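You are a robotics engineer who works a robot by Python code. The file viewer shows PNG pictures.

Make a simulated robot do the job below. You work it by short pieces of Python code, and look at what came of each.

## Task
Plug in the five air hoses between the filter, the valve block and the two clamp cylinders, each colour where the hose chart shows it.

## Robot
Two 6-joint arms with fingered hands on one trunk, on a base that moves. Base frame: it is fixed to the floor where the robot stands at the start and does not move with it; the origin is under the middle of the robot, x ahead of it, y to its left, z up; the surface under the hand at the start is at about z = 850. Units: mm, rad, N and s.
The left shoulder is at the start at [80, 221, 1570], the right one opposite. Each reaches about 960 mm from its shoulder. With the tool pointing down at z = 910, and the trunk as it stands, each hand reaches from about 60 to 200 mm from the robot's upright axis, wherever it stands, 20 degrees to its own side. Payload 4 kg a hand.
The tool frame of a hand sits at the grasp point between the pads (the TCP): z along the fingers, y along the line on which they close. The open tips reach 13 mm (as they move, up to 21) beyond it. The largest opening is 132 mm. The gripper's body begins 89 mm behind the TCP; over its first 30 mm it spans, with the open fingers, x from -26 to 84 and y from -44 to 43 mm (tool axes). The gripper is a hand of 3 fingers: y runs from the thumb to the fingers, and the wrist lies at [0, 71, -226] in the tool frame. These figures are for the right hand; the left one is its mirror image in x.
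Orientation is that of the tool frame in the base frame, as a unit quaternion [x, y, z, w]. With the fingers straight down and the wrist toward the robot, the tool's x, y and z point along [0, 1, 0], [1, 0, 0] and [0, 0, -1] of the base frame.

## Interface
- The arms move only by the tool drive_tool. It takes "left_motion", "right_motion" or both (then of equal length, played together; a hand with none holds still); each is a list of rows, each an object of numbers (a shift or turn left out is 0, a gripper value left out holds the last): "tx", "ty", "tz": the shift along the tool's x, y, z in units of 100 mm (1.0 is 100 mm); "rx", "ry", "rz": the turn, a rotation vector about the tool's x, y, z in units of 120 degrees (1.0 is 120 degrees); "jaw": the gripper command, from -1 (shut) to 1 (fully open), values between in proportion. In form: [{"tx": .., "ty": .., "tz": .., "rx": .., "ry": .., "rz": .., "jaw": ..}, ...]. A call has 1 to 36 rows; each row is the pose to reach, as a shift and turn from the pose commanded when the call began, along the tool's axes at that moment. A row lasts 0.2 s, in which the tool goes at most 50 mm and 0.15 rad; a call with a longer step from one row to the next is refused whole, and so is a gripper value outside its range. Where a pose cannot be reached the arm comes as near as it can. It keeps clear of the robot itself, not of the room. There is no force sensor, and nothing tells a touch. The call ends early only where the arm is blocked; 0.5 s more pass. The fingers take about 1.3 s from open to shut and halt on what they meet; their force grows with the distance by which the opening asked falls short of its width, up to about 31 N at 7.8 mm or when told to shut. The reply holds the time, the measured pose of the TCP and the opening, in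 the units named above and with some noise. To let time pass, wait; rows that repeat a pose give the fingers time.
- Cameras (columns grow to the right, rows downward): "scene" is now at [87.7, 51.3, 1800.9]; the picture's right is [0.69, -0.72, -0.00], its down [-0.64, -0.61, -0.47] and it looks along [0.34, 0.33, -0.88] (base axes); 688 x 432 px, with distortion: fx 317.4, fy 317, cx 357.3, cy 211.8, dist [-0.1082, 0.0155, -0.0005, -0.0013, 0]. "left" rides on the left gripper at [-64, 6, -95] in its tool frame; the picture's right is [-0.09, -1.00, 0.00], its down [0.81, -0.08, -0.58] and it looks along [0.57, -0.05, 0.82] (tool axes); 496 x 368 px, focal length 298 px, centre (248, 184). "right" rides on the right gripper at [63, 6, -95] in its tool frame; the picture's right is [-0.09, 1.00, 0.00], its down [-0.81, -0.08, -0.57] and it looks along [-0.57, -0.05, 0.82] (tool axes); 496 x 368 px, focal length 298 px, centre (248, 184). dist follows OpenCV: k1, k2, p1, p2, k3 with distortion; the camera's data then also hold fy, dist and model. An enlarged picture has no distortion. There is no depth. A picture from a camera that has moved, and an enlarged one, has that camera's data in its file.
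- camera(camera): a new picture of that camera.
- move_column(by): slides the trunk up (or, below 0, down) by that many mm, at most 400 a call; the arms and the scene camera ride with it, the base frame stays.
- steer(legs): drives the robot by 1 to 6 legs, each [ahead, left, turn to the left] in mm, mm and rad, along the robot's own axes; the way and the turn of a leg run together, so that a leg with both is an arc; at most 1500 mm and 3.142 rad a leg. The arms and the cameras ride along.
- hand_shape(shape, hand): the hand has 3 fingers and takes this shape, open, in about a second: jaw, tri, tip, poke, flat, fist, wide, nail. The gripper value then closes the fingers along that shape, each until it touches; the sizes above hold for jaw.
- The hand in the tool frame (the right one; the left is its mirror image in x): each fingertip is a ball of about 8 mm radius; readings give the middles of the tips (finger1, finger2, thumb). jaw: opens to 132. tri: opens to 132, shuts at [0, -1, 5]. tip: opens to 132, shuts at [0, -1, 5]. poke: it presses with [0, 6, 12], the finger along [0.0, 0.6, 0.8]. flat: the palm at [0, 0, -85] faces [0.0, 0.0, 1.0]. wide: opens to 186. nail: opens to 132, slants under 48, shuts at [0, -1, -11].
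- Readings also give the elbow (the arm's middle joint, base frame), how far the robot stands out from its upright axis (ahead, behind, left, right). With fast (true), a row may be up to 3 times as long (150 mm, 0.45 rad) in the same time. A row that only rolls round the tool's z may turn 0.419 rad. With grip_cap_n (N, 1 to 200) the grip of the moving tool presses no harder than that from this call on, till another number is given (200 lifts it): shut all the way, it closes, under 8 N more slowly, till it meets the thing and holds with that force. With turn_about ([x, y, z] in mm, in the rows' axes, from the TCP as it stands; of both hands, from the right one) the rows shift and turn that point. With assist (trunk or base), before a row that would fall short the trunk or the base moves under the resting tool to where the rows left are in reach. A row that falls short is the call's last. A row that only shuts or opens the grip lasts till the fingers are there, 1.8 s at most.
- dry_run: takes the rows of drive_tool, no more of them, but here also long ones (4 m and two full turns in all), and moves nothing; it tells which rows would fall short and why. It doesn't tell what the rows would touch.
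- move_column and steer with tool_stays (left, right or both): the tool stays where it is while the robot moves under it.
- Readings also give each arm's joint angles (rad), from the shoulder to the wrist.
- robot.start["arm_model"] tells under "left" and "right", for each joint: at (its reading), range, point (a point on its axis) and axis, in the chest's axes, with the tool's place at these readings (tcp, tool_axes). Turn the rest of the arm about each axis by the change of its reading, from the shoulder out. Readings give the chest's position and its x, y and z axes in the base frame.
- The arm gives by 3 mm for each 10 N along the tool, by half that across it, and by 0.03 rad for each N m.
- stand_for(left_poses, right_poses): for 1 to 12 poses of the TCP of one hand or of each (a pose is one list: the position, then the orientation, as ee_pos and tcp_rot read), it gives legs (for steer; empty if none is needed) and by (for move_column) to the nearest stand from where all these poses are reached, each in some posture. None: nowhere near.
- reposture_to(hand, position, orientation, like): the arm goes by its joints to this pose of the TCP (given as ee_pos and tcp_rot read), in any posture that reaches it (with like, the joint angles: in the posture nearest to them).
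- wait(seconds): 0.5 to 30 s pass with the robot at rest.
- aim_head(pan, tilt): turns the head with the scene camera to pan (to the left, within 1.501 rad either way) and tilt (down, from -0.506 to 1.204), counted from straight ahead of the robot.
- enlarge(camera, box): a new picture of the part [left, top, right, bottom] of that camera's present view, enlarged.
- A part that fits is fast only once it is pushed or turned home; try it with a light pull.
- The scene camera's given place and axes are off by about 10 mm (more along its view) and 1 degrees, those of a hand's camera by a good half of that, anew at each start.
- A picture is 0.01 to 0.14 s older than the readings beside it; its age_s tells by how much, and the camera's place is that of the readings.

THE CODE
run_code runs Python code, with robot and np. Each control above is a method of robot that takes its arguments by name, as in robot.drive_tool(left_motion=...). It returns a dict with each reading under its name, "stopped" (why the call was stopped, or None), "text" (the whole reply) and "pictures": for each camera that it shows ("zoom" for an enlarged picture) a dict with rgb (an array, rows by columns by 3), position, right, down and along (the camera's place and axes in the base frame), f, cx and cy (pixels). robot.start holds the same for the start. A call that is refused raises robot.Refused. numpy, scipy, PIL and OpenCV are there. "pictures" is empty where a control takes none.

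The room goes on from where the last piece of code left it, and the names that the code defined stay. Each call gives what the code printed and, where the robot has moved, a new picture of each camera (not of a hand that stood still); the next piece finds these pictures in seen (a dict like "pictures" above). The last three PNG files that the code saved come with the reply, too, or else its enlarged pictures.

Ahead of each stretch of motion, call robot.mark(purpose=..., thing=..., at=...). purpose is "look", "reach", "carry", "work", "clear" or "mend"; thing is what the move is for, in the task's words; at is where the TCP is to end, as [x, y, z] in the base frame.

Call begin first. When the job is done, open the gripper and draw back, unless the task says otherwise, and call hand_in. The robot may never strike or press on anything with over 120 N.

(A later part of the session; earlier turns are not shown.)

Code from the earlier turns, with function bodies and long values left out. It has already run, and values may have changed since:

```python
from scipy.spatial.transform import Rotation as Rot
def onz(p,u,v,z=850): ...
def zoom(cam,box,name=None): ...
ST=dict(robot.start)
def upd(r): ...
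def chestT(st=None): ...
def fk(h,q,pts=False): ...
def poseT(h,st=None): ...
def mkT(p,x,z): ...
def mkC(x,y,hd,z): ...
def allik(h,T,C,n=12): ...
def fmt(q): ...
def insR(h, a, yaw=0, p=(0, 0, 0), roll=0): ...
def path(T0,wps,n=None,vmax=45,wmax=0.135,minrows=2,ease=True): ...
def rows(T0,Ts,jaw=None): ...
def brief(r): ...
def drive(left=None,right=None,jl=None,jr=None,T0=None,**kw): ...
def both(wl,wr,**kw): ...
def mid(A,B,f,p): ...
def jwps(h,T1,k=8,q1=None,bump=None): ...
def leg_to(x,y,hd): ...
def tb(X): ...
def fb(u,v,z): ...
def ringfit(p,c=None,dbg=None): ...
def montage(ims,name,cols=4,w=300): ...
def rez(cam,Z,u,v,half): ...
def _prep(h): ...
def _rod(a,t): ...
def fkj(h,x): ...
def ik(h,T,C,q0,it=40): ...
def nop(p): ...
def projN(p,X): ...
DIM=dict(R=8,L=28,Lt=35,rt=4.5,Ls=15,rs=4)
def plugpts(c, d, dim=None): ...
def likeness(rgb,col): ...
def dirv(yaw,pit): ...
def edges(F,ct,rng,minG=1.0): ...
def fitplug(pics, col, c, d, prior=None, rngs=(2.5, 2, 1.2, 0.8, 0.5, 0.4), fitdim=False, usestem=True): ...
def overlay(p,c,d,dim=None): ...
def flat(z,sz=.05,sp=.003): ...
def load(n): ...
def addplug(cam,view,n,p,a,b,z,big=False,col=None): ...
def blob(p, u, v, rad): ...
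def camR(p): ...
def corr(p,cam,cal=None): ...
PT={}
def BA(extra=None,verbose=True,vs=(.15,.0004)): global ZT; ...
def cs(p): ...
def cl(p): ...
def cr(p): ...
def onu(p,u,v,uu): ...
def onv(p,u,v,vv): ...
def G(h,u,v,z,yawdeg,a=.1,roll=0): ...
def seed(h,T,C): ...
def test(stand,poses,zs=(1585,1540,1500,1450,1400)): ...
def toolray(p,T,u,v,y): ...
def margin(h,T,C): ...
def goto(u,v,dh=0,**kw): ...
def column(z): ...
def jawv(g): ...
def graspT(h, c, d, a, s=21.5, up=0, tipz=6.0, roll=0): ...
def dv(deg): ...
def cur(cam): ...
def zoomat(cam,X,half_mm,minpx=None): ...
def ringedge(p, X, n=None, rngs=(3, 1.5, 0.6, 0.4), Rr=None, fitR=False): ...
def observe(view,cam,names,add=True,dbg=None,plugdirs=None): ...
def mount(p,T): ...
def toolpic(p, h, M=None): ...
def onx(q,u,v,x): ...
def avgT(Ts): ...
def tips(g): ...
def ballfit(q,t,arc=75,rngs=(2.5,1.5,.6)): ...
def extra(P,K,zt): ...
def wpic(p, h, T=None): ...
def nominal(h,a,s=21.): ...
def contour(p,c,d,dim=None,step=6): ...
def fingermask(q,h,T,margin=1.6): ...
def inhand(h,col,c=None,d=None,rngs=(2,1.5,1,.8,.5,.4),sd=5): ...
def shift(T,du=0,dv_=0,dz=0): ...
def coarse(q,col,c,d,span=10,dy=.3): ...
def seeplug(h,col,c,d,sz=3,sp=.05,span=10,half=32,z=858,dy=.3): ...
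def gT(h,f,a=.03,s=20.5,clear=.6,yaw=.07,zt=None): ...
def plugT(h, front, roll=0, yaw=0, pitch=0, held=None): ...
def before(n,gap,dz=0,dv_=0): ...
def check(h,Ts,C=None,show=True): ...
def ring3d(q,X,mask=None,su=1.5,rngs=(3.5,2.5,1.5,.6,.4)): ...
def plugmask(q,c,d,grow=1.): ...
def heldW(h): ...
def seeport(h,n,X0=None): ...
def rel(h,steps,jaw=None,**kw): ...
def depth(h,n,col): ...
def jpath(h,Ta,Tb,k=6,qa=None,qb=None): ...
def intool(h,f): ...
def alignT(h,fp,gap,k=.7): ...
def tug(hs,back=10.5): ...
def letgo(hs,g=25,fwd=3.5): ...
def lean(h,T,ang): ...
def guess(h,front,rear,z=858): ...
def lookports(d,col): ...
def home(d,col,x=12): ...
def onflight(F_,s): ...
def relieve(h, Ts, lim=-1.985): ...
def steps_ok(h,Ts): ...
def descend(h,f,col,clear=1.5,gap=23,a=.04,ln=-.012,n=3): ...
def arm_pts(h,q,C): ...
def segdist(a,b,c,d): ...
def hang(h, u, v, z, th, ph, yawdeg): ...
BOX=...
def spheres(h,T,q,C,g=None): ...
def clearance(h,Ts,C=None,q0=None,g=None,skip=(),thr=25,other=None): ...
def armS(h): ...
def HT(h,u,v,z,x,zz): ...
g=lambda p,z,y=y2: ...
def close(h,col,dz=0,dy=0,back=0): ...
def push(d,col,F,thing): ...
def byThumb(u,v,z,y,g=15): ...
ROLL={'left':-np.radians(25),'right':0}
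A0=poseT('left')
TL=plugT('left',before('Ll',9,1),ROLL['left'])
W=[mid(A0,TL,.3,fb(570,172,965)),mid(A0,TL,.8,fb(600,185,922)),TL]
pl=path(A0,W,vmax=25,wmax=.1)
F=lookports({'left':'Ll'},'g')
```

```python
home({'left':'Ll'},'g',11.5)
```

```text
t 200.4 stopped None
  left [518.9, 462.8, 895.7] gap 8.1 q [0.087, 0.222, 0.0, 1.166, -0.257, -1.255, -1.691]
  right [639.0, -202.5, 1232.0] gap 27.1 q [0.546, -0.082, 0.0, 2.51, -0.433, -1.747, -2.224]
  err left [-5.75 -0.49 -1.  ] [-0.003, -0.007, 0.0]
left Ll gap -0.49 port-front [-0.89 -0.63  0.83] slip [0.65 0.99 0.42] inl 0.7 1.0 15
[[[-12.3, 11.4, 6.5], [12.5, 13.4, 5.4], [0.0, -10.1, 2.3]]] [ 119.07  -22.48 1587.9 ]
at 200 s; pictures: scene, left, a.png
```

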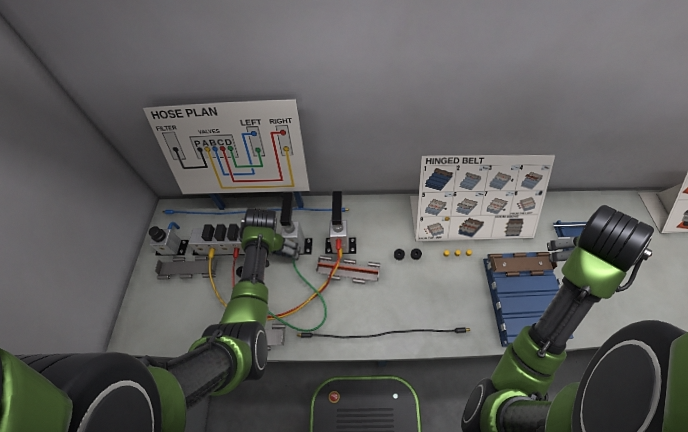

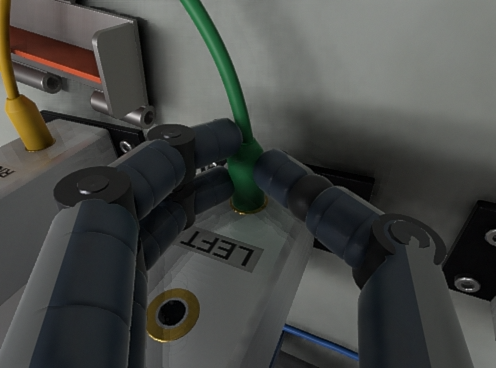

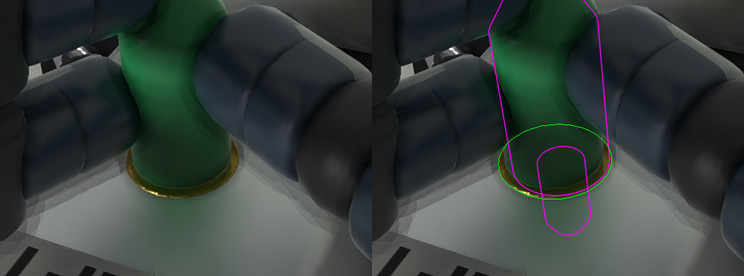

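```python
mv=tug(['left'])
if mv['left']>-2.5:
    robot.mark(purpose='clear',thing='green hose',at=poseT('left')[:3,3].tolist())
    letgo(['left'],g=24)
k1=seeplug('scene','k',PT['pkE1'],dv(91),sz=.05,sp=.003,half=70);k2=seeplug('scene','k',PT['pkE2'],dv(-89),sz=.05,sp=.003,half=70)
montage([k1['im'],k2['im']],'b.png',2,550)
```

```text
t 201.6 stopped None
  left [518.5, 461.6, 897.3] gap 8.1 q [0.089, 0.197, 0.0, 1.204, -0.257, -1.253, -1.688]
  right [640.7, -201.6, 1231.2] gap 27.1 q [0.55, -0.084, 0.0, 2.515, -0.429, -1.749, -2.225]
  err left [9.14 3.18 1.6 ] [0.002, 0.012, 0.003]
tool moved {'left': -0.9} chest 3.3
t 202.9 stopped None
  left [519.6, 461.8, 896.9] gap 24.9 q [0.087, 0.206, 0.0, 1.192, -0.257, -1.253, -1.688]
  right [640.2, -202.3, 1230.5] gap 27.1 q [0.55, -0.084, 0.0, 2.513, -0.431, -1.749, -2.225]
  err left [-2.08 -1.26 -0.4 ] [-0.0, 0.0, 0.0]
scene k at [420.76 160.38 857.99] yaw 90.5 pitch -0.1 inl 0.6
scene k at [ 423.72 -322.15  857.99] yaw -88.6 pitch -0.1 inl 0.68
at 203 s; pictures: scene, left, a.png, b.png
```

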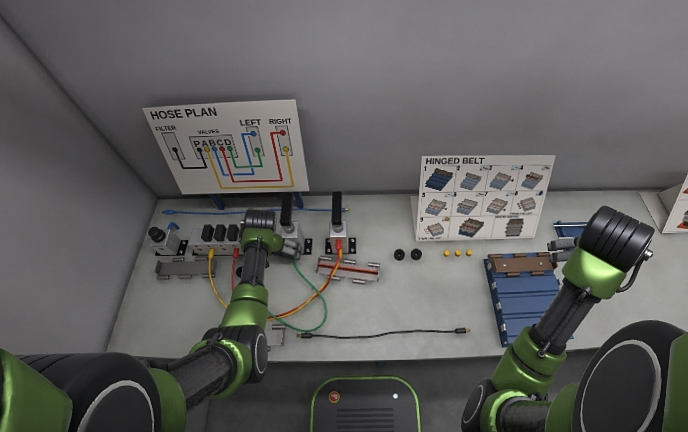

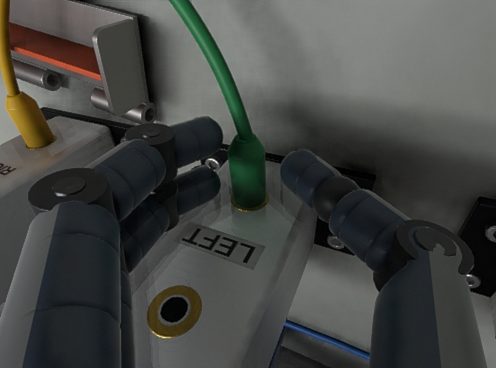

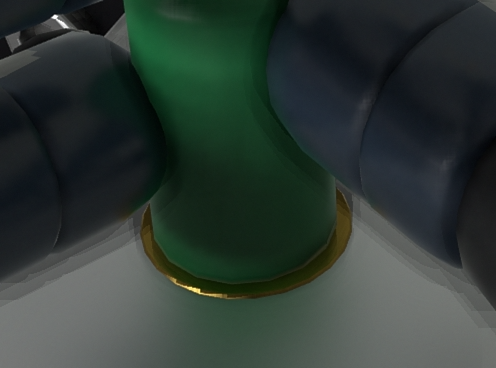

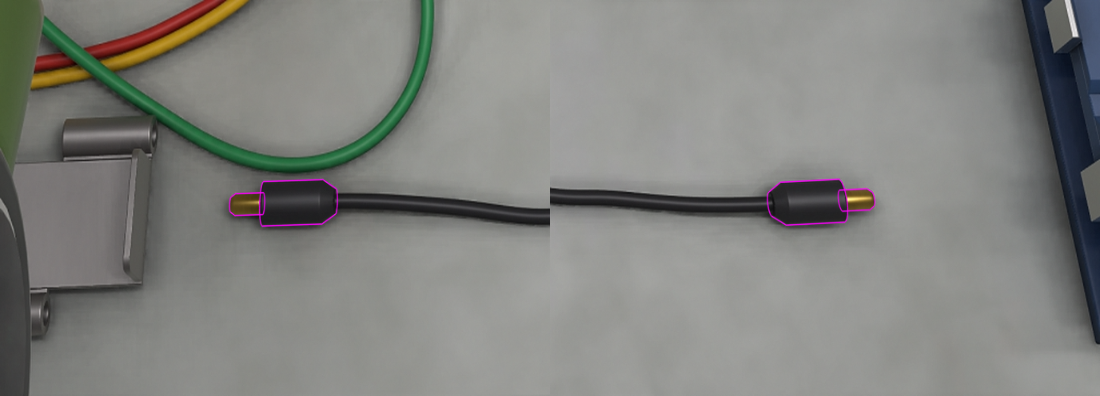

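```python
poses=[('right',gT('right',k2,a=.04)),('right',shift(gT('right',k2,a=.04),0,0,20)),('left',G('left',422,79,865,86,a=.04)),('left',G('left',422,79,885,86,a=.04))]
for st in((50,260),(80,280),(100,260)):test(st,poses,(1586,))
hr=(np.array([-21,-1,7.]),np.array([-.995,-.09,.04]));hl=(np.array([21,-1,7.]),np.array([.995,-.1,.04]))
poses=[('right',plugT('right',before('P',-22),held=hr)),('right',plugT('right',before('P',40,50),held=hr)),('left',plugT('left',before('F',-22),held=hl))]
for st in((120,440),(140,430),(120,420,.2),(140,400,.3)):test(st,poses,(1586,1540))
```

```text
(50, 260) 1586   r el0.72 w-1.64 r-0.71  r el0.86 w-1.73 r-0.76  l el0.53 w-1.67 r0.71 X25  l el0.21 w-1.53 r0.64 X89
(80, 280) 1586   r el0.78 w-1.63 r-0.78  r el0.91 w-1.70 r-0.83  l el0.23 w-1.49 r0.69 X36  l el0.23 w-1.52 r0.70 X50
(100, 260) 1586   r el0.95 w-1.68 r-0.81  r el1.05 w-1.74 r-0.85  l el0.32 w-1.51 r0.70  l el0.62 w-1.67 r0.78
(120, 440) 1586   r el0.05 w-1.38 r-0.73 X33  r el0.92 w-1.81 r-0.93  l el1.10 w-1.44 r-1.37
(120, 440) 1540   r el0.42 w-1.59 r-0.86  r el1.11 w-1.94 r-1.02  l el1.29 w-1.56 r-1.47
(140, 430) 1586   r el0.53 w-1.60 r-0.84 X18  r el0.97 w-1.85 r-0.91  l el1.20 w-1.45 r-1.40
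(140, 430) 1540   r el0.57 w-1.66 r-0.88  r el1.15 w-1.98 r-1.00  l el1.37 w-1.57 r-1.49
(120, 420, 0.2) 1586   r el0.36 w-1.52 r-0.77  r el1.09 w-1.90 r-0.92  l el0.87 w-1.36 r-1.34
(120, 420, 0.2) 1540   r el0.79 w-1.75 r-0.92  r el1.26 w-2.01 r-1.01 X4  l el1.09 w-1.49 r-1.45
(140, 400, 0.3) 1586   r el0.69 w-1.68 r-0.80  r el1.19 w-1.96 r-0.88  l el0.86 w-1.34 r-1.37
(140, 400, 0.3) 1540   r el0.96 w-1.84 r-0.91  r el1.35 w-2.01 r-0.96 X28  l el1.08 w-1.47 r-1.48
at 203 s; pictures: none, as the robot has not moved
```

```python
A0=poseT('left');A1=A0.copy();A1[:3,3]+=-A0[:3,2]*24+fb(-6,0,0)
TL=G('left',500,20,1000,30,a=.1)
pl=path(A0,[A1,mid(A0,TL,.2,fb(615,205,965)),TL],vmax=42);Q=clearance('left',pl,g=24,skip=('table',))
robot.mark(purpose='clear',thing='green hose',at=TL[:3,3].tolist())
r=drive(left=pl,jl=jawv(26))
robot.mark(purpose='reach',thing='black hose',at=gT('right',k2)[:3,3].tolist())
goto(70,200)
k2=seeplug('scene','k',k2['c'],k2['d'],sz=.05,sp=.003,half=40) if False else k2
TR=lean('right',shift(gT('right',k2,a=.04,s=21,clear=1.4),0,0,21),.03);TL=lean('left',G('left',424,75,905,86,a=.04),.12)
wl=jpath('left',poseT('left'),TL);wr=jpath('right',poseT('right'),TR)
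pl,pr=both(wl,wr,vmax=42);print([tb(T[:3,3]).round().tolist() for T in wl],[tb(T[:3,3]).round().tolist() for T in wr])
Ql=clearance('left',pl,g=26);Qr=clearance('right',pr,g=26)
```

```text
left n 10 ikerr 122.9 elbow 1.25 1.75 q4 -0.52 -0.25 wrist -2.01 -1.3 roll -1.73 -0.54 | near: [(('tip', 'cylL'), (9, 0)), (('finger', 'cylL'), (10, 0)), (('finger', 'rodL'), (20, 0)), (('palm', 'rodL'), (22, 0)), (('palm', 'clampL'), (24, 0))]
t 204.8 stopped None
  left [451.2, 328.9, 992.4] gap 25.5 q [-0.367, -0.042, 0.0, 1.77, -0.525, -2.012, -0.998]
  right [642.0, -202.5, 1231.4] gap 27.1 q [0.548, -0.082, 0.0, 2.512, -0.431, -1.747, -2.225]
  err left [  5.05 102.29  -7.6 ] [-0.145, -0.034, 0.181]
base [ 66.48 201.09] 0.004 None
[[508.0, 282.0, 972.0], [515.0, 230.0, 954.0], [510.0, 181.0, 938.0], [493.0, 139.0, 924.0], [464.0, 104.0, 912.0], [424.0, 75.0, 905.0]] [[475.0, -241.0, 1175.0], [490.0, -258.0, 1114.0], [494.0, -275.0, 1053.0], [484.0, -288.0, 992.0], [460.0, -298.0, 936.0], [423.0, -301.0, 886.0]]
left n 14 ikerr 0.0 elbow 1.03 1.72 q4 -0.48 0.37 wrist -2.0 -1.81 roll -0.92 0.78 | near: []
right n 14 ikerr 0.0 elbow 1.15 2.44 q4 -0.48 -0.45 wrist -1.82 -1.76 roll -2.15 -0.75 | near: [(('tip', 'table'), (22, 13))]
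at 207 s; pictures: scene, right, left
```

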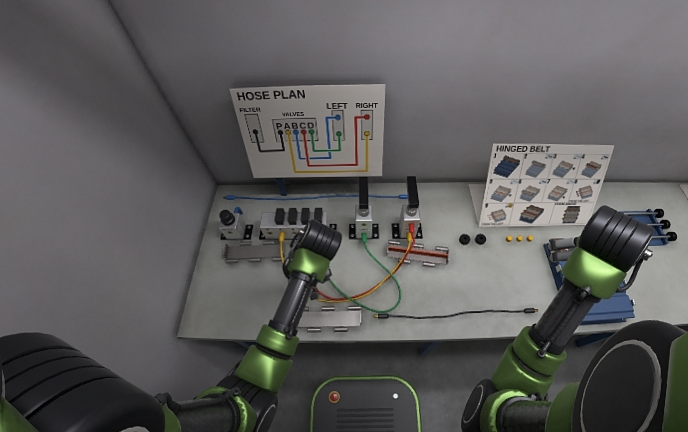

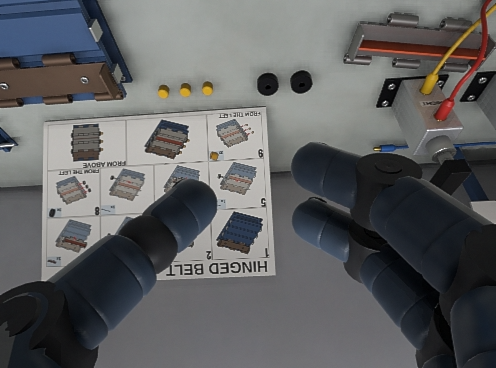

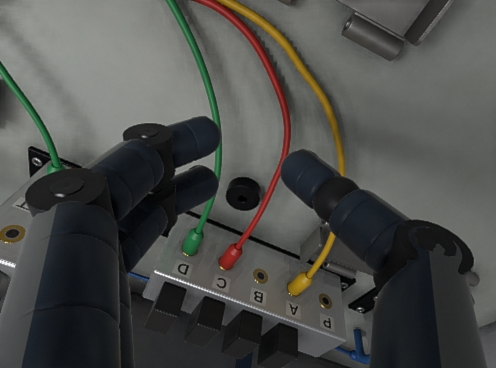

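```python
for h in ('left','right'):
    T=poseT(h); print(h, np.round(tb(T[:3,3]),1))
print(len(pl),len(pr))
p=robot.camera(camera='scene')
from PIL import Image
Image.fromarray(p['pictures']['scene']['rgb']).resize((1376,864),Image.LANCZOS).save('s.png')
```

```text
left [489.2 338.2 993.3]
right [ 447.8 -223.8 1232.8]
14 14
at 207 s; pictures: s.png
```

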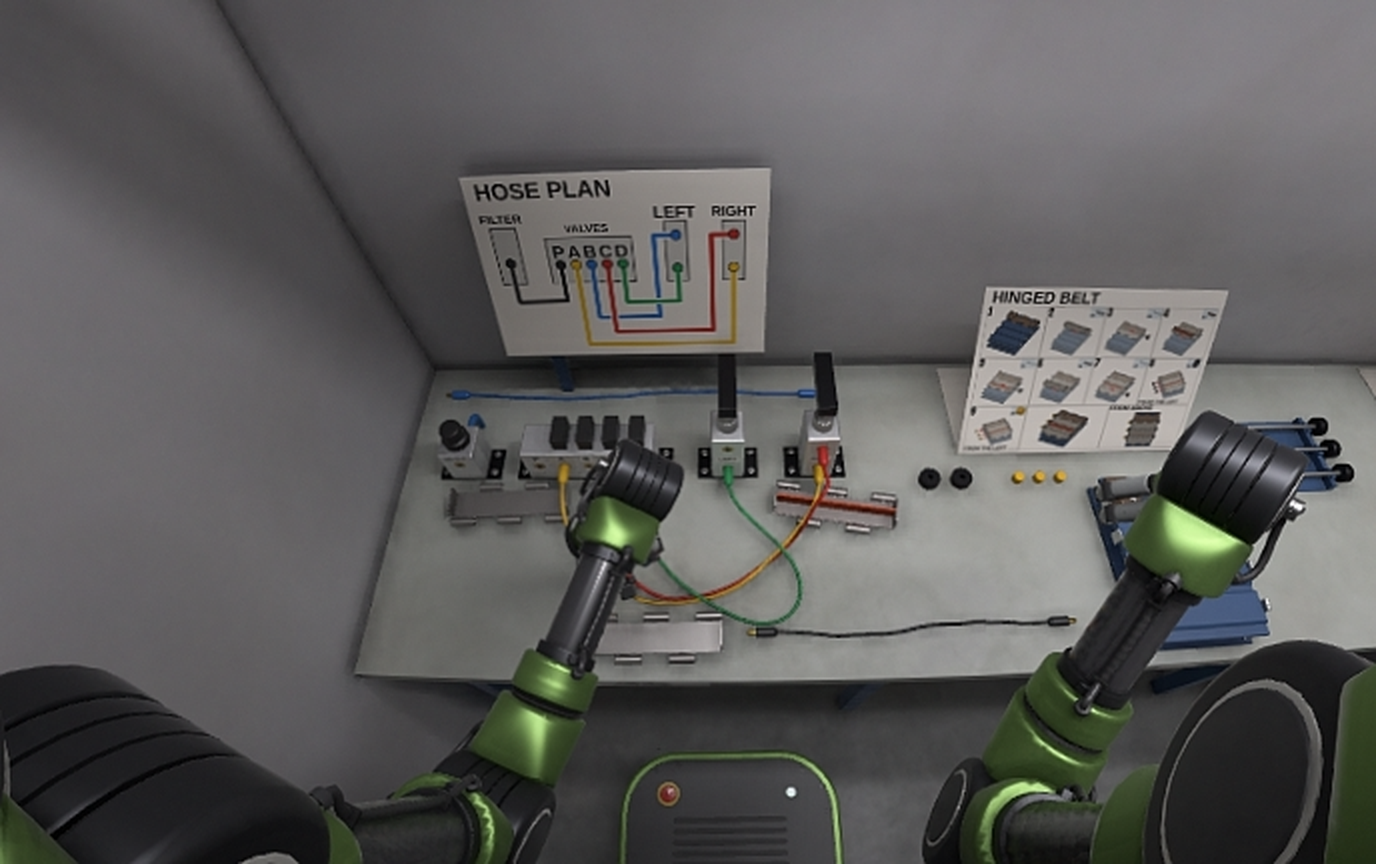

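```python
print(tb(pl[0][:3,3]),tb(pl[-1][:3,3]),tb(pr[0][:3,3]),tb(pr[-1][:3,3]))
print(tb(k1['c']),tb(k2['c']))
Ql=clearance('left',pl,g=26);Qr=clearance('right',pr,g=26)
robot.mark(purpose='reach',thing='black hose',at=pr[-1][:3,3].tolist())
r=drive(pl,pr,jawv(26),jawv(24))
```

```text
[495.45 323.28 987.52] [424.  75. 905.] [ 455.88 -228.29 1217.76] [ 422.9  -300.98  885.92]
[420.76 160.38 857.99] [ 423.72 -322.15  857.99]
left n 14 ikerr 0.0 elbow 1.03 1.72 q4 -0.48 0.37 wrist -2.0 -1.81 roll -0.92 0.78 | near: []
right n 14 ikerr 0.0 elbow 1.15 2.44 q4 -0.48 -0.45 wrist -1.82 -1.76 roll -2.15 -0.75 | near: [(('tip', 'table'), (22, 13))]
t 211.3 stopped None
  left [355.4, 244.6, 905.1] gap 25.7 q [-0.846, 0.318, 0.0, 1.058, 0.372, -1.819, 0.792]
  right [509.6, -96.5, 886.0] gap 23.8 q [0.668, 0.173, 0.0, 1.185, -0.48, -1.826, -0.752]
  err left [ 1.26 -0.33  0.1 ] [-0.0, 0.004, 0.002]
  err right [-0.27  0.79  0.08] [-0.002, 0.001, 0.001]
at 211 s; pictures: scene, right, left
```

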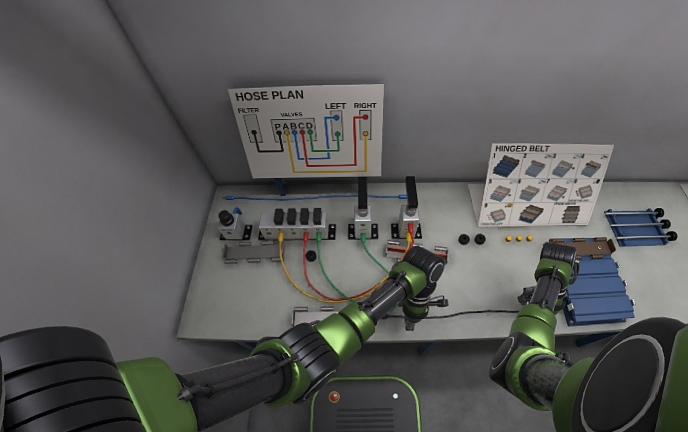

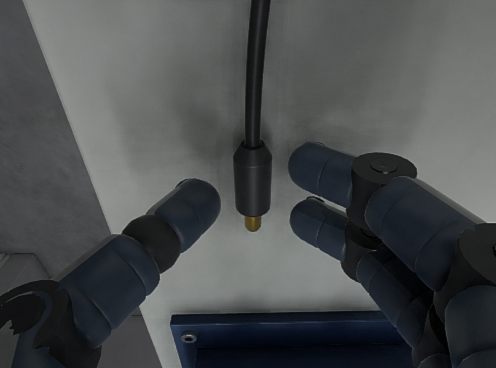

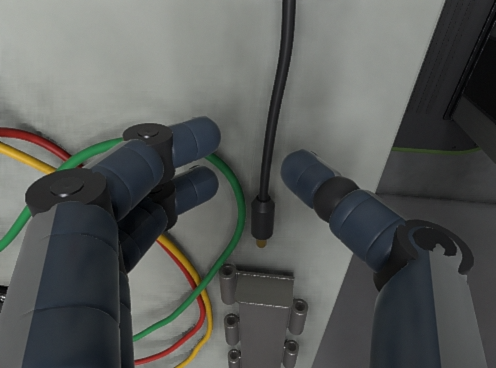

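```python
k2=seeplug('right','k',k2['c'],k2['d'],span=6);intool('right',k2)
k1=seeplug('left','k',k1['c'],k1['d'],span=6)
Image.fromarray(np.hstack([k2['im'],k1['im']])).save('a.png')
print(DIM)
```

```text
right k at [ 423.87 -322.67  858.98] yaw -88.9 pitch 0.4 inl 0.98
right front [-21.43  -2.1   27.83] yaw -0.075 axis [-1.39 27.54] [-0.49 27.17] [ 0.41 26.8 ] tips over table: by plug 21.07 tip z 871.94
left k at [421.35 163.34 854.4 ] yaw 90.9 pitch 1.0 inl 0.92
{'R': 7.95, 'L': 26.1, 'Lt': 32.1, 'rt': 4.47, 'Ls': 14.2, 'rs': 3.9}
at 211 s; pictures: a.png
```

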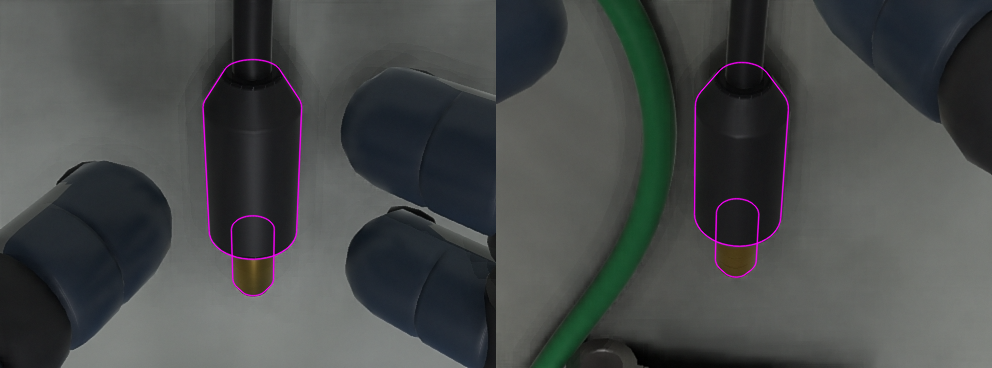

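```python
robot.mark(purpose='reach',thing='black hose',at=gT('right',k2,a=.04,s=21,clear=1.3)[:3,3].tolist())
k2=descend('right',k2,'k',clear=1.2,gap=22)
```

```text
right n 3 maxerr 0.0 elbow 1.03 wrist -1.81 -1.78 roll -0.73 -0.69
t 212.7 stopped None
  left [355.2, 244.7, 905.0] gap 25.7 q [-0.846, 0.318, 0.0, 1.058, 0.372, -1.819, 0.792]
  right [511.9, -98.9, 864.9] gap 22.3 q [0.656, 0.227, 0.0, 1.042, -0.492, -1.78, -0.705]
  err right [ 1.58 -1.24 -0.81] [-0.003, -0.0, -0.005]
right k at [ 424.47 -324.42  857.82] yaw -88.9 pitch 0.3 inl 0.98
right front [-20.77  -1.5    7.93] yaw -0.074 axis [-0.85  7.62] [0.04 7.2 ] [0.94 6.79] tips over table: by plug 1.53 tip z 851.25
at 213 s; pictures: scene, right, a.png
```

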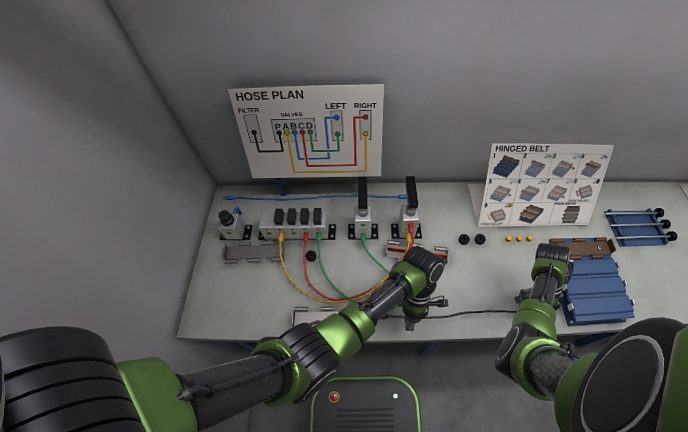

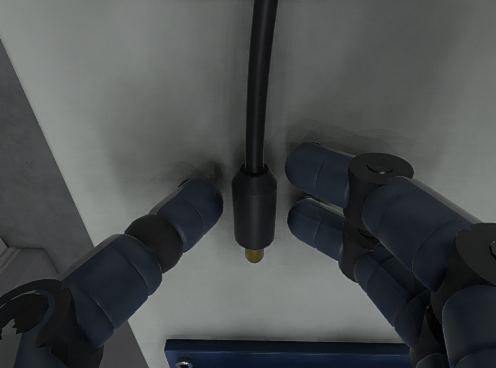

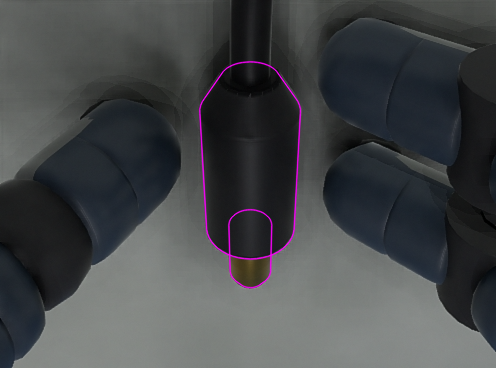

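```python
close('right','k',dz=-0.2)
```

```text
t 214.3 stopped None
  left [355.5, 244.5, 905.1] gap 25.7 q [-0.846, 0.318, 0.0, 1.058, 0.372, -1.819, 0.792]
  right [512.6, -98.1, 864.0] gap 10.6 q [0.656, 0.227, 0.0, 1.038, -0.492, -1.778, -0.705]
  err right [ 0.7  0.8 -0.7] [-0.001, 0.003, 0.0]
[[12.4, 12.2, 5.0], [-11.8, 12.8, 4.6], [0.7, -11.8, 3.2]]
right front [-15.75  -0.91   2.79] pitch a 0.025 yaw -0.098 axis at front finger/thumb/rear [-0.54  2.7 ] [0.64 2.4 ] [1.81 2.1 ] inl 0.66 44
at 214 s; pictures: scene, right, a.png
```

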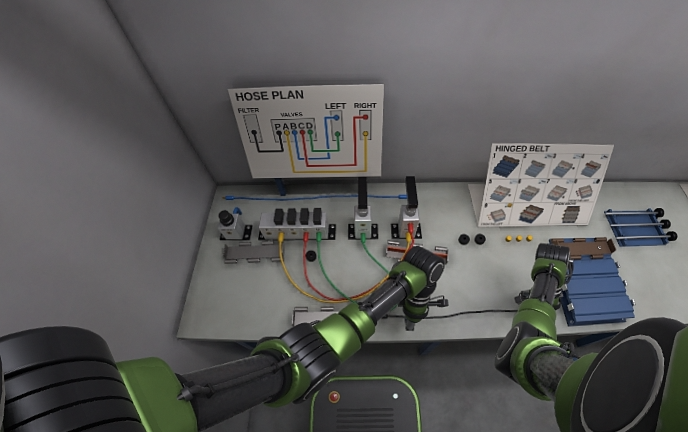

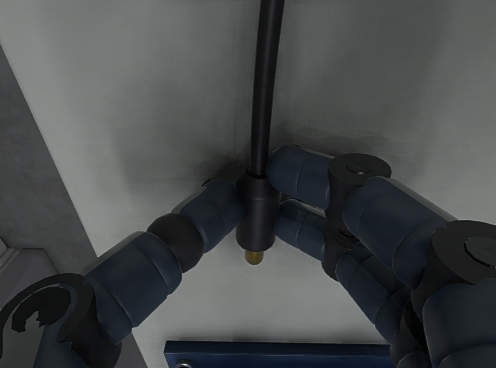

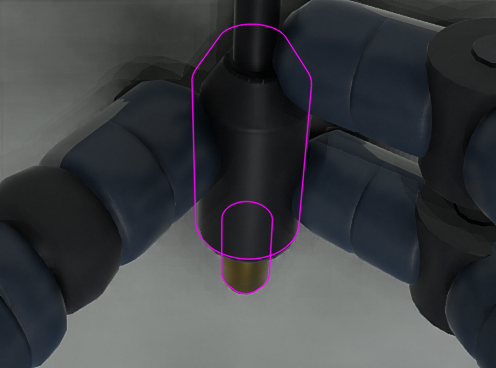

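```python
cur('right');T=poseT('right')
cw=k2['c'];dw=k2['d']
p=zoomat('right',cw-dw*9,29)
a=p['rgb'].astype(float)
Image.fromarray((np.clip(a/110,0,1)**.7*255).astype(np.uint8)).resize((992,736),Image.LANCZOS).save('a.png')
```

```text
at 214 s; pictures: a.png
```

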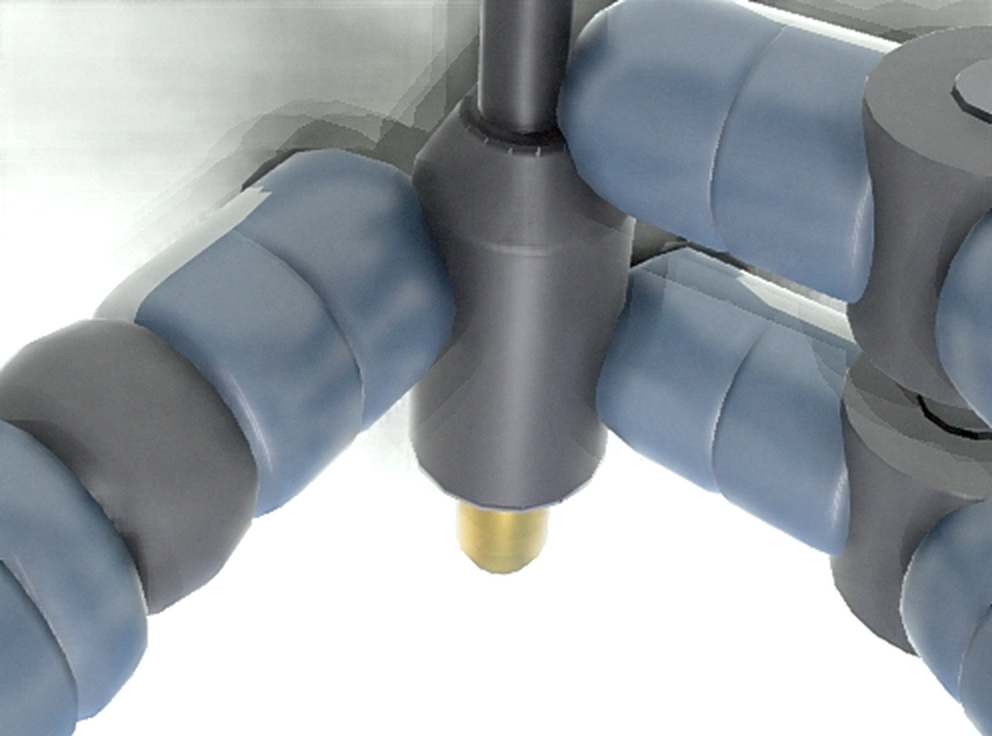

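```python
intool('right',k2)
im=inhand('right','k',rngs=(1.2,1,.8,.5,.4),sd=.8);Image.fromarray(im).save('a.png')
T0=poseT('right');print(tb(T0[:3,3]))
c,d=heldW('right');print(tb(c),tb(d))
```

```text
right front [-21.17  -2.52   6.99] yaw -0.074 axis [-1.84  6.7 ] [-0.95  6.31] [-0.05  5.93] tips over table: by plug 0.72 tip z 850.44
right front [-20.71  -1.63   7.63] pitch a -0.029 yaw -0.07 axis at front finger/thumb/rear [-1.01  7.88] [-0.16  8.23] [0.68 8.58] inl 0.67 39
[ 425.04 -302.86  864.  ]
[ 425.32 -323.9   857.16] [ 0.02 -1.    0.07]
at 214 s; pictures: a.png
```

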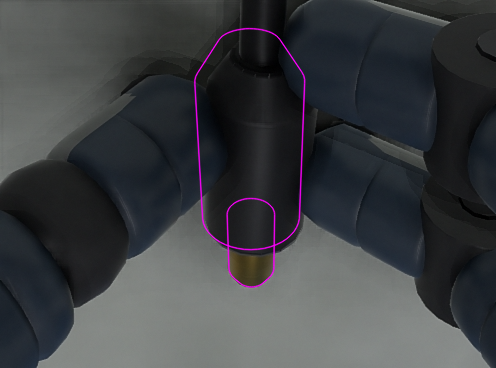

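```python
intool('right',k2)
T0=poseT('right');u0,v0,z0=tb(T0[:3,3])
def pitchT(h,T,ang):
    # pitch the stem up by ang about the tool's y
    T=T.copy();sg=1 if h=='left' else -1
    T[:3,:3]=T[:3,:3]@Rot.from_rotvec([0,sg*ang,0]).as_matrix();return T
Tt=pitchT('right',shift(T0,-4,-34,140),.2)
print('stem',tb(-Tt[:3,0]))
pr=[shift(T0,0,0,4)]+path(shift(T0,0,0,4),[mid(T0,Tt,.3,fb(u0,v0-3,z0+50)),Tt],n=6)
Q=clearance('right',pr,g=10,other=armS('left'));print([np.round(tb(T[:3,3])) for T in pr]);print(BOX)
```

```text
right front [-21.17  -2.52   6.99] yaw -0.074 axis [-1.84  6.7 ] [-0.95  6.31] [-0.05  5.93] tips over table: by plug 0.72 tip z 850.44
stem [ 0.09 -0.97  0.24]
Traceback (most recent call last):
  File "code147", line 10, in <module>
    Q=clearance('right',pr,g=10,other=armS('left'));print([np.round(tb(T[:3,3])) for T in pr]);print(BOX)
  File "code105", line 28, in clearance
    if other is not None: ds['other arm']=min(np.linalg.norm(X-Y)-r-r2 for _,Y,r2 in other[i])
                                          ~~~^^^^^^^^^^^^^^^^^^^^^^^^^^^^^^^^^^^^^^^^^^^^^^^^^
  File "code105", line 28, in <genexpr>
    if other is not None: ds['other arm']=min(np.linalg.norm(X-Y)-r-r2 for _,Y,r2 in other[i])
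                                                             ~^~
numpy._core._exceptions._UFuncNoLoopError: ufunc 'subtract' did not contain a loop with signature matching types (dtype('float64'), dtype('<U1')) -> None
at 214 s; pictures: none, as the robot has not moved
```

```python
Q=clearance('right',pr,g=10,other=[armS('left')]*len(pr));print([np.round(tb(T[:3,3])) for T in pr]);print(BOX)
robot.mark(purpose='carry',thing='black hose',at=Tt[:3,3].tolist())
r=drive(right=pr,jr=-1);print(ST['right_fingertips'])
im=inhand('right','k',rngs=(2,1.5,1,.8,.5,.4),sd=1.5);Image.fromarray(im).save('a.png')
```

```text
right n 7 ikerr 11.5 elbow 1.03 1.57 q4 -0.69 -0.49 wrist -2.01 -1.79 roll -0.86 -0.7 | near: [(('tip', 'table'), (4, 0)), (('finger', 'table'), (24, 0))]
[array([ 425., -303.,  868.]), array([ 425., -303.,  885.]), array([ 425., -306.,  916.]), array([ 424., -312.,  946.]), array([ 423., -323.,  975.]), array([ 422., -332.,  996.]), array([ 421., -337., 1004.])]
{'clampR': ([694, 36, 1018], [819, 62, 1045]), 'rodR': ([694, 33, 980], [728, 66, 1020]), 'cylR': ([686, 25, 850], [750, 74, 981]), 'clampL': ([694, 186, 1018], [819, 212, 1045]), 'rodL': ([694, 183, 980], [728, 216, 1020]), 'cylL': ([686, 175, 850], [750, 224, 981]), 'valves': ([686, 322, 850], [750, 536, 943]), 'solenoids': ([694, 332, 943], [745, 485, 990]), 'filter': ([686, 625, 850], [790, 673, 942]), 'knob': ([694, 630, 942], [738, 668, 995]), 'back': ([940, -2000, 0], [1100, 2000, 3000]), 'side': ([-2000, 782, 0], [2000, 900, 3000]), 'legR': ([870, 185, 850], [895, 206, 1100]), 'legL': ([870, 488, 850], [895, 510, 1100]), 'trayR': ([578, -84, 850], [667, 125, 883]), 'trayL': ([605, 460, 850], [678, 668, 884]), 'jig': ([440, -640, 850], [700, -375, 905]), 'table': ([348, -2000, 800], [930, 776, 850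])}
t 216.1 stopped None
  left [355.6, 244.6, 905.1] gap 25.7 q [-0.846, 0.318, 0.0, 1.058, 0.372, -1.819, 0.792]
  right [520.3, -123.0, 983.3] gap 10.7 q [0.644, 0.112, 0.0, 1.532, -0.658, -2.012, -0.831]
  err right [ -2.84   7.67 -20.7 ] [-0.001, 0.027, -0.0]
[[12.2, 13.6, 5.3], [-12.3, 12.5, 6.0], [-0.8, -11.7, 2.1]]
right front [-22.34  -1.03   8.24] pitch a -0.001 yaw -0.127 axis at front finger/thumb/rear [0.29 8.25] [1.83 8.26] [3.37 8.28] inl 1.0 47
at 216 s; pictures: scene, right, a.png
```

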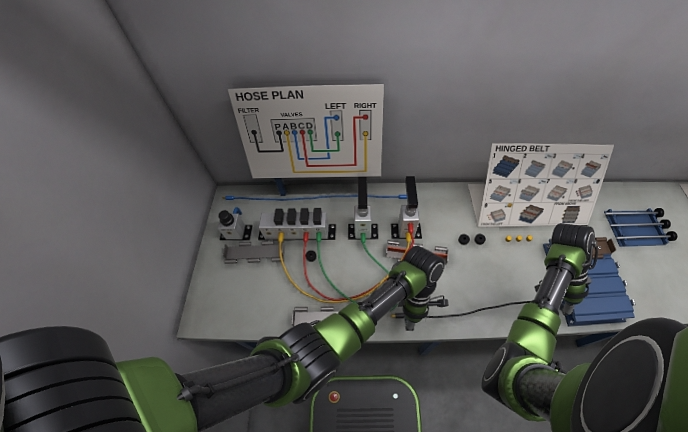

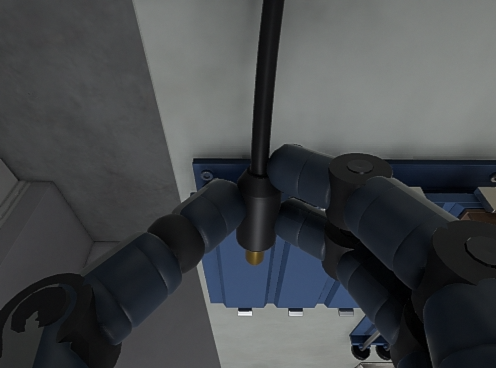

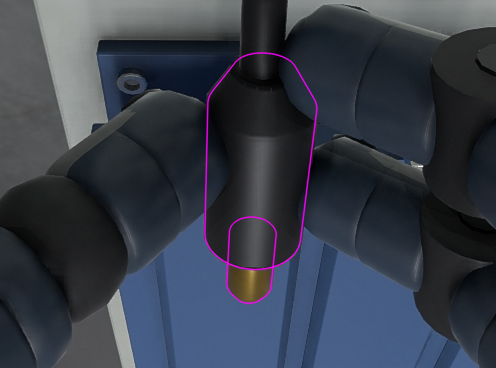

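```python
p=cur('left');Image.fromarray(p['rgb']).resize((992,736),Image.LANCZOS).save('b.png')
```

```text
at 216 s; pictures: b.png
```

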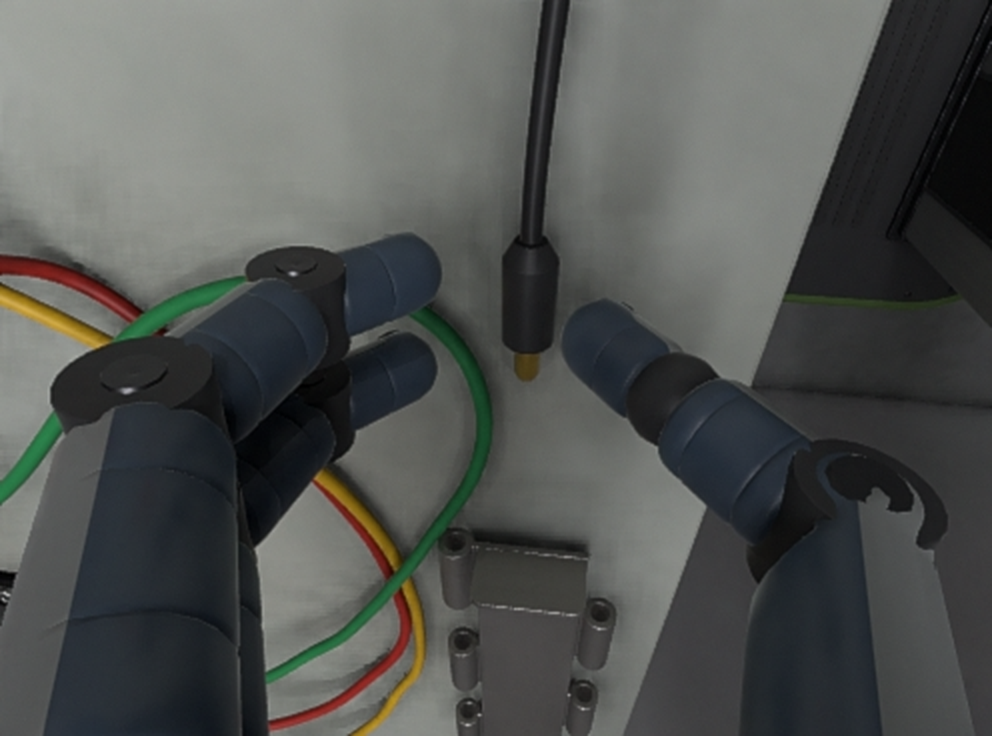

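```python
c,d=guess('left',(263.5,175),(266,128))
k1=seeplug('left','k',c,d,span=6);Image.fromarray(k1['im']).save('a.png');intool('left',k1)
q=wpic(cur('left'),'left')
for px in [(213,157),(230,176),(241,200),(241,225),(230,250)]: print(np.round(tb(onz(q,*px,854)),1))
Tg=lean('left',gT('left',k1,a=.04,s=21,clear=1.4),-.012)
for t in tips(23): print(np.round(tb(Tg[:3,:3]@t+Tg[:3,3]),1))
```

```text
left k at [422.74 106.97 855.14] yaw 91.4 pitch 2.5 inl 0.89
left front [ 30.37 -10.91  50.41] yaw -0.094 axis [-9.17 50.62] [-8.03 50.75] [-6.9  50.88] tips over table: by plug 43.06 tip z 889.11
[454.2 101.8 854. ]
[443.9 115.2 854. ]
[436.9 134.6 854. ]
[436.9 158.6 854. ]
[445.6 187.7 854. ]
[442.9  97.1 857.3]
[441.8  73.1 856.4]
[402.4  86.9 858.3]
at 216 s; pictures: a.png
```

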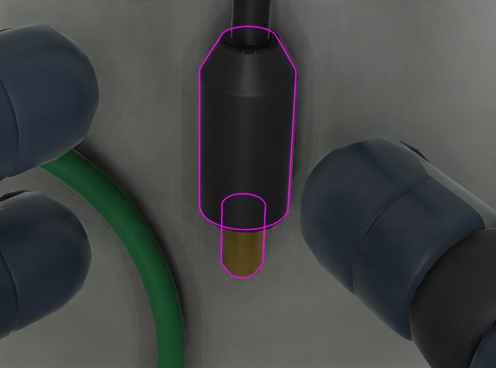

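```python
k1=seeplug('left','k',k1['c'],k1['d'],sz=.05,sp=.003,span=4)
Tg=lean('left',gT('left',k1,a=.04,s=21,clear=1.4),-.012)
pl=path(poseT('left'),[shift(Tg,0,0,14)],n=3)
Q=clearance('left',pl,g=22,other=[armS('right')]*3)
def ok(h,Ts,C=None):
    C=chestT() if C is None else C;q=np.array(ST[h+'_joint angles']);m=0
    for T in Ts:
        q,e=ik(h,T,C,q,it=80);m=max(m,e)
    return m<.6
assert ok('left',pl)
robot.mark(purpose='reach',thing='black hose',at=Tg[:3,3].tolist())
r=drive(left=pl,jl=jawv(22))
k1=seeplug('left','k',k1['c'],k1['d'],span=4);intool('left',k1);Image.fromarray(k1['im']).save('a.png')
```

```text
left k at [422.52 105.   857.96] yaw 91.1 pitch 0.0 inl 0.66
left n 3 ikerr 0.0 elbow 0.78 0.95 q4 0.4 0.43 wrist -1.8 -1.77 roll 0.7 0.76 | near: [(('tip', 'table'), (15, 2))]
t 217.3 stopped None
  left [348.2, 252.6, 879.4] gap 20.5 q [-0.789, 0.414, 0.0, 0.801, 0.438, -1.784, 0.712]
  right [520.0, -122.8, 983.3] gap 10.7 q [0.644, 0.11, 0.0, 1.534, -0.658, -2.012, -0.833]
  err left [-1.    0.23  0.52] [0.003, 0.0, 0.003]
left k at [422.37 107.91 855.96] yaw 90.8 pitch 3.0 inl 0.9
left front [22.49 -0.31 24.38] yaw -0.068 axis [ 0.4  24.49] [ 1.21 24.62] [ 2.03 24.75] tips over table: by plug 18.99 tip z 865.64
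at 217 s; pictures: scene, left, a.png
```

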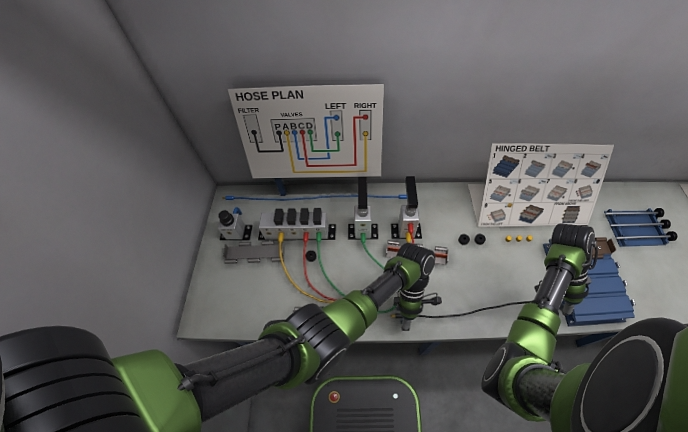

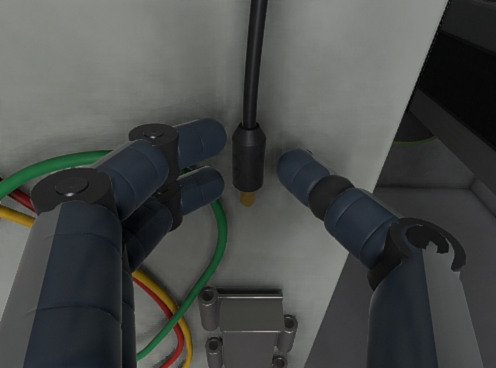

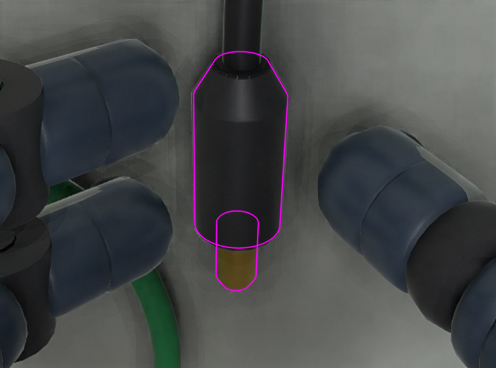

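```python
kf=seeplug('left','k',k1['c'],k1['d'],sz=.05,sp=.003,span=3,z=857.5)
Tg=lean('left',gT('left',kf,a=.04,s=21,clear=1.4,zt=849.7),-.012)
pl=path(poseT('left'),[Tg],n=3);assert ok('left',pl)
r=drive(left=pl,jl=jawv(22))
k1=seeplug('left','k',kf['c'],kf['d'],span=2.5);intool('left',k1)
kf=seeplug('left','k',k1['c'],k1['d'],sz=3,sp=.003,span=2.5);intool('left',kf)
Image.fromarray(np.hstack([k1['im'],kf['im']])).save('a.png')
```

```text
left k at [422.41 106.74 857.47] yaw 90.9 pitch 0.3 inl 0.8
t 218.2 stopped None
  left [349.4, 252.5, 865.1] gap 20.5 q [-0.787, 0.438, 0.0, 0.719, 0.431, -1.724, 0.682]
  right [520.0, -122.8, 983.5] gap 10.7 q [0.644, 0.11, 0.0, 1.534, -0.658, -2.012, -0.831]
  err left [ 1.11 -1.36  0.52] [-0.002, -0.008, -0.004]
left k at [422.76 106.42 856.05] yaw 91.0 pitch 1.8 inl 0.94
left front [22.23 -1.13  9.78] yaw -0.067 axis [-0.44  9.76] [0.37 9.73] [1.18 9.71] tips over table: by plug 4.24 tip z 851.54
left k at [422.79 106.1  856.28] yaw 91.0 pitch 0.2 inl 0.86
left front [21.91 -1.09  9.53] yaw -0.068 axis [-0.41  9.25] [0.41 8.9 ] [1.23 8.55] tips over table: by plug 3.31 tip z 851.54
at 218 s; pictures: scene, left, a.png
```

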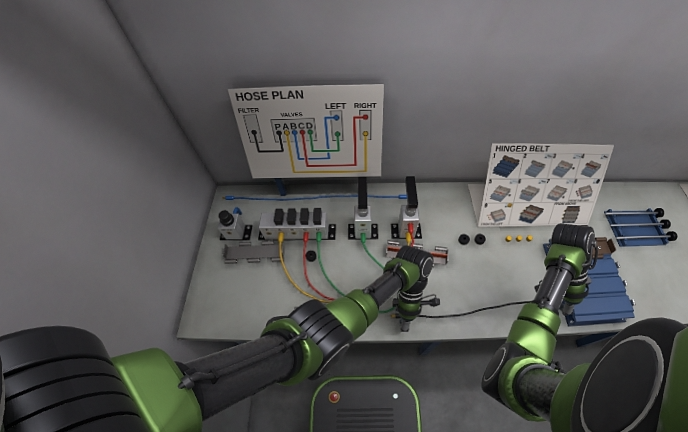

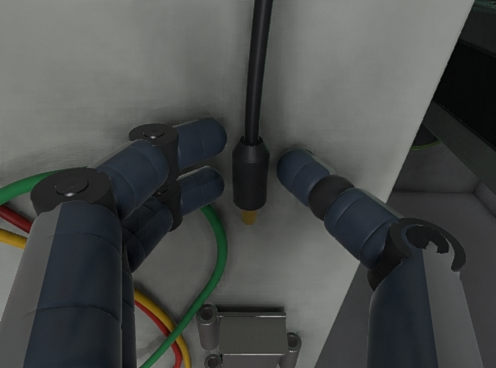

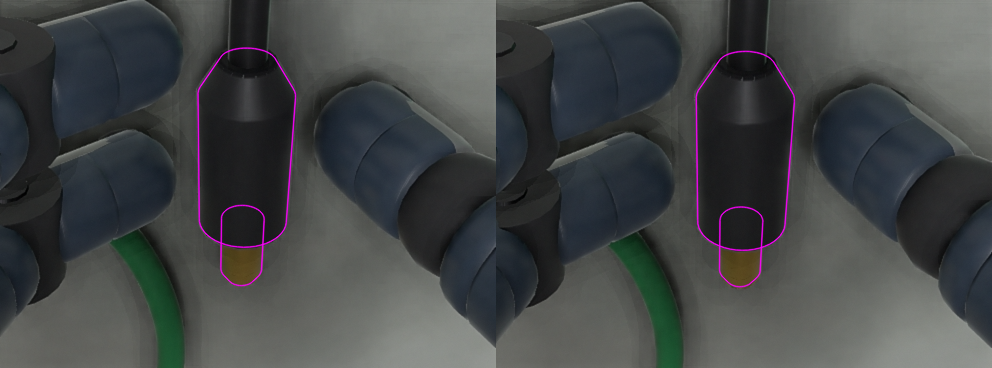

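```python
kf=seeplug('left','k',k1['c'],k1['d'],sz=.05,sp=.003,span=2.5,z=857.6);intool('left',kf)
close('left','k',dz=-0.5)
```

```text
left k at [422.85 105.19 857.54] yaw 91.1 pitch 0.1 inl 0.77
left front [21.05 -1.    8.25] yaw -0.068 axis [-0.38  7.98] [0.45 7.61] [1.27 7.25] tips over table: by plug 2.02 tip z 851.54
t 219.8 stopped None
  left [350.8, 253.9, 864.3] gap 9.4 q [-0.785, 0.442, 0.0, 0.714, 0.431, -1.719, 0.679]
  right [520.0, -122.8, 983.0] gap 10.7 q [0.644, 0.112, 0.0, 1.532, -0.658, -2.012, -0.831]
  err left [ 1.4  1.4 -0.3] [-0.003, -0.001, -0.0]
[[-11.9, 12.2, 5.0], [11.8, 12.6, 5.0], [-0.6, -13.6, 3.8]]
left front [23.54 -1.67 10.1 ] pitch a -0.005 yaw -0.117 axis at front finger/thumb/rear [-0.32 10.16] [ 1.09 10.22] [ 2.49 10.28] inl 0.97 59
at 220 s; pictures: scene, left, a.png
```

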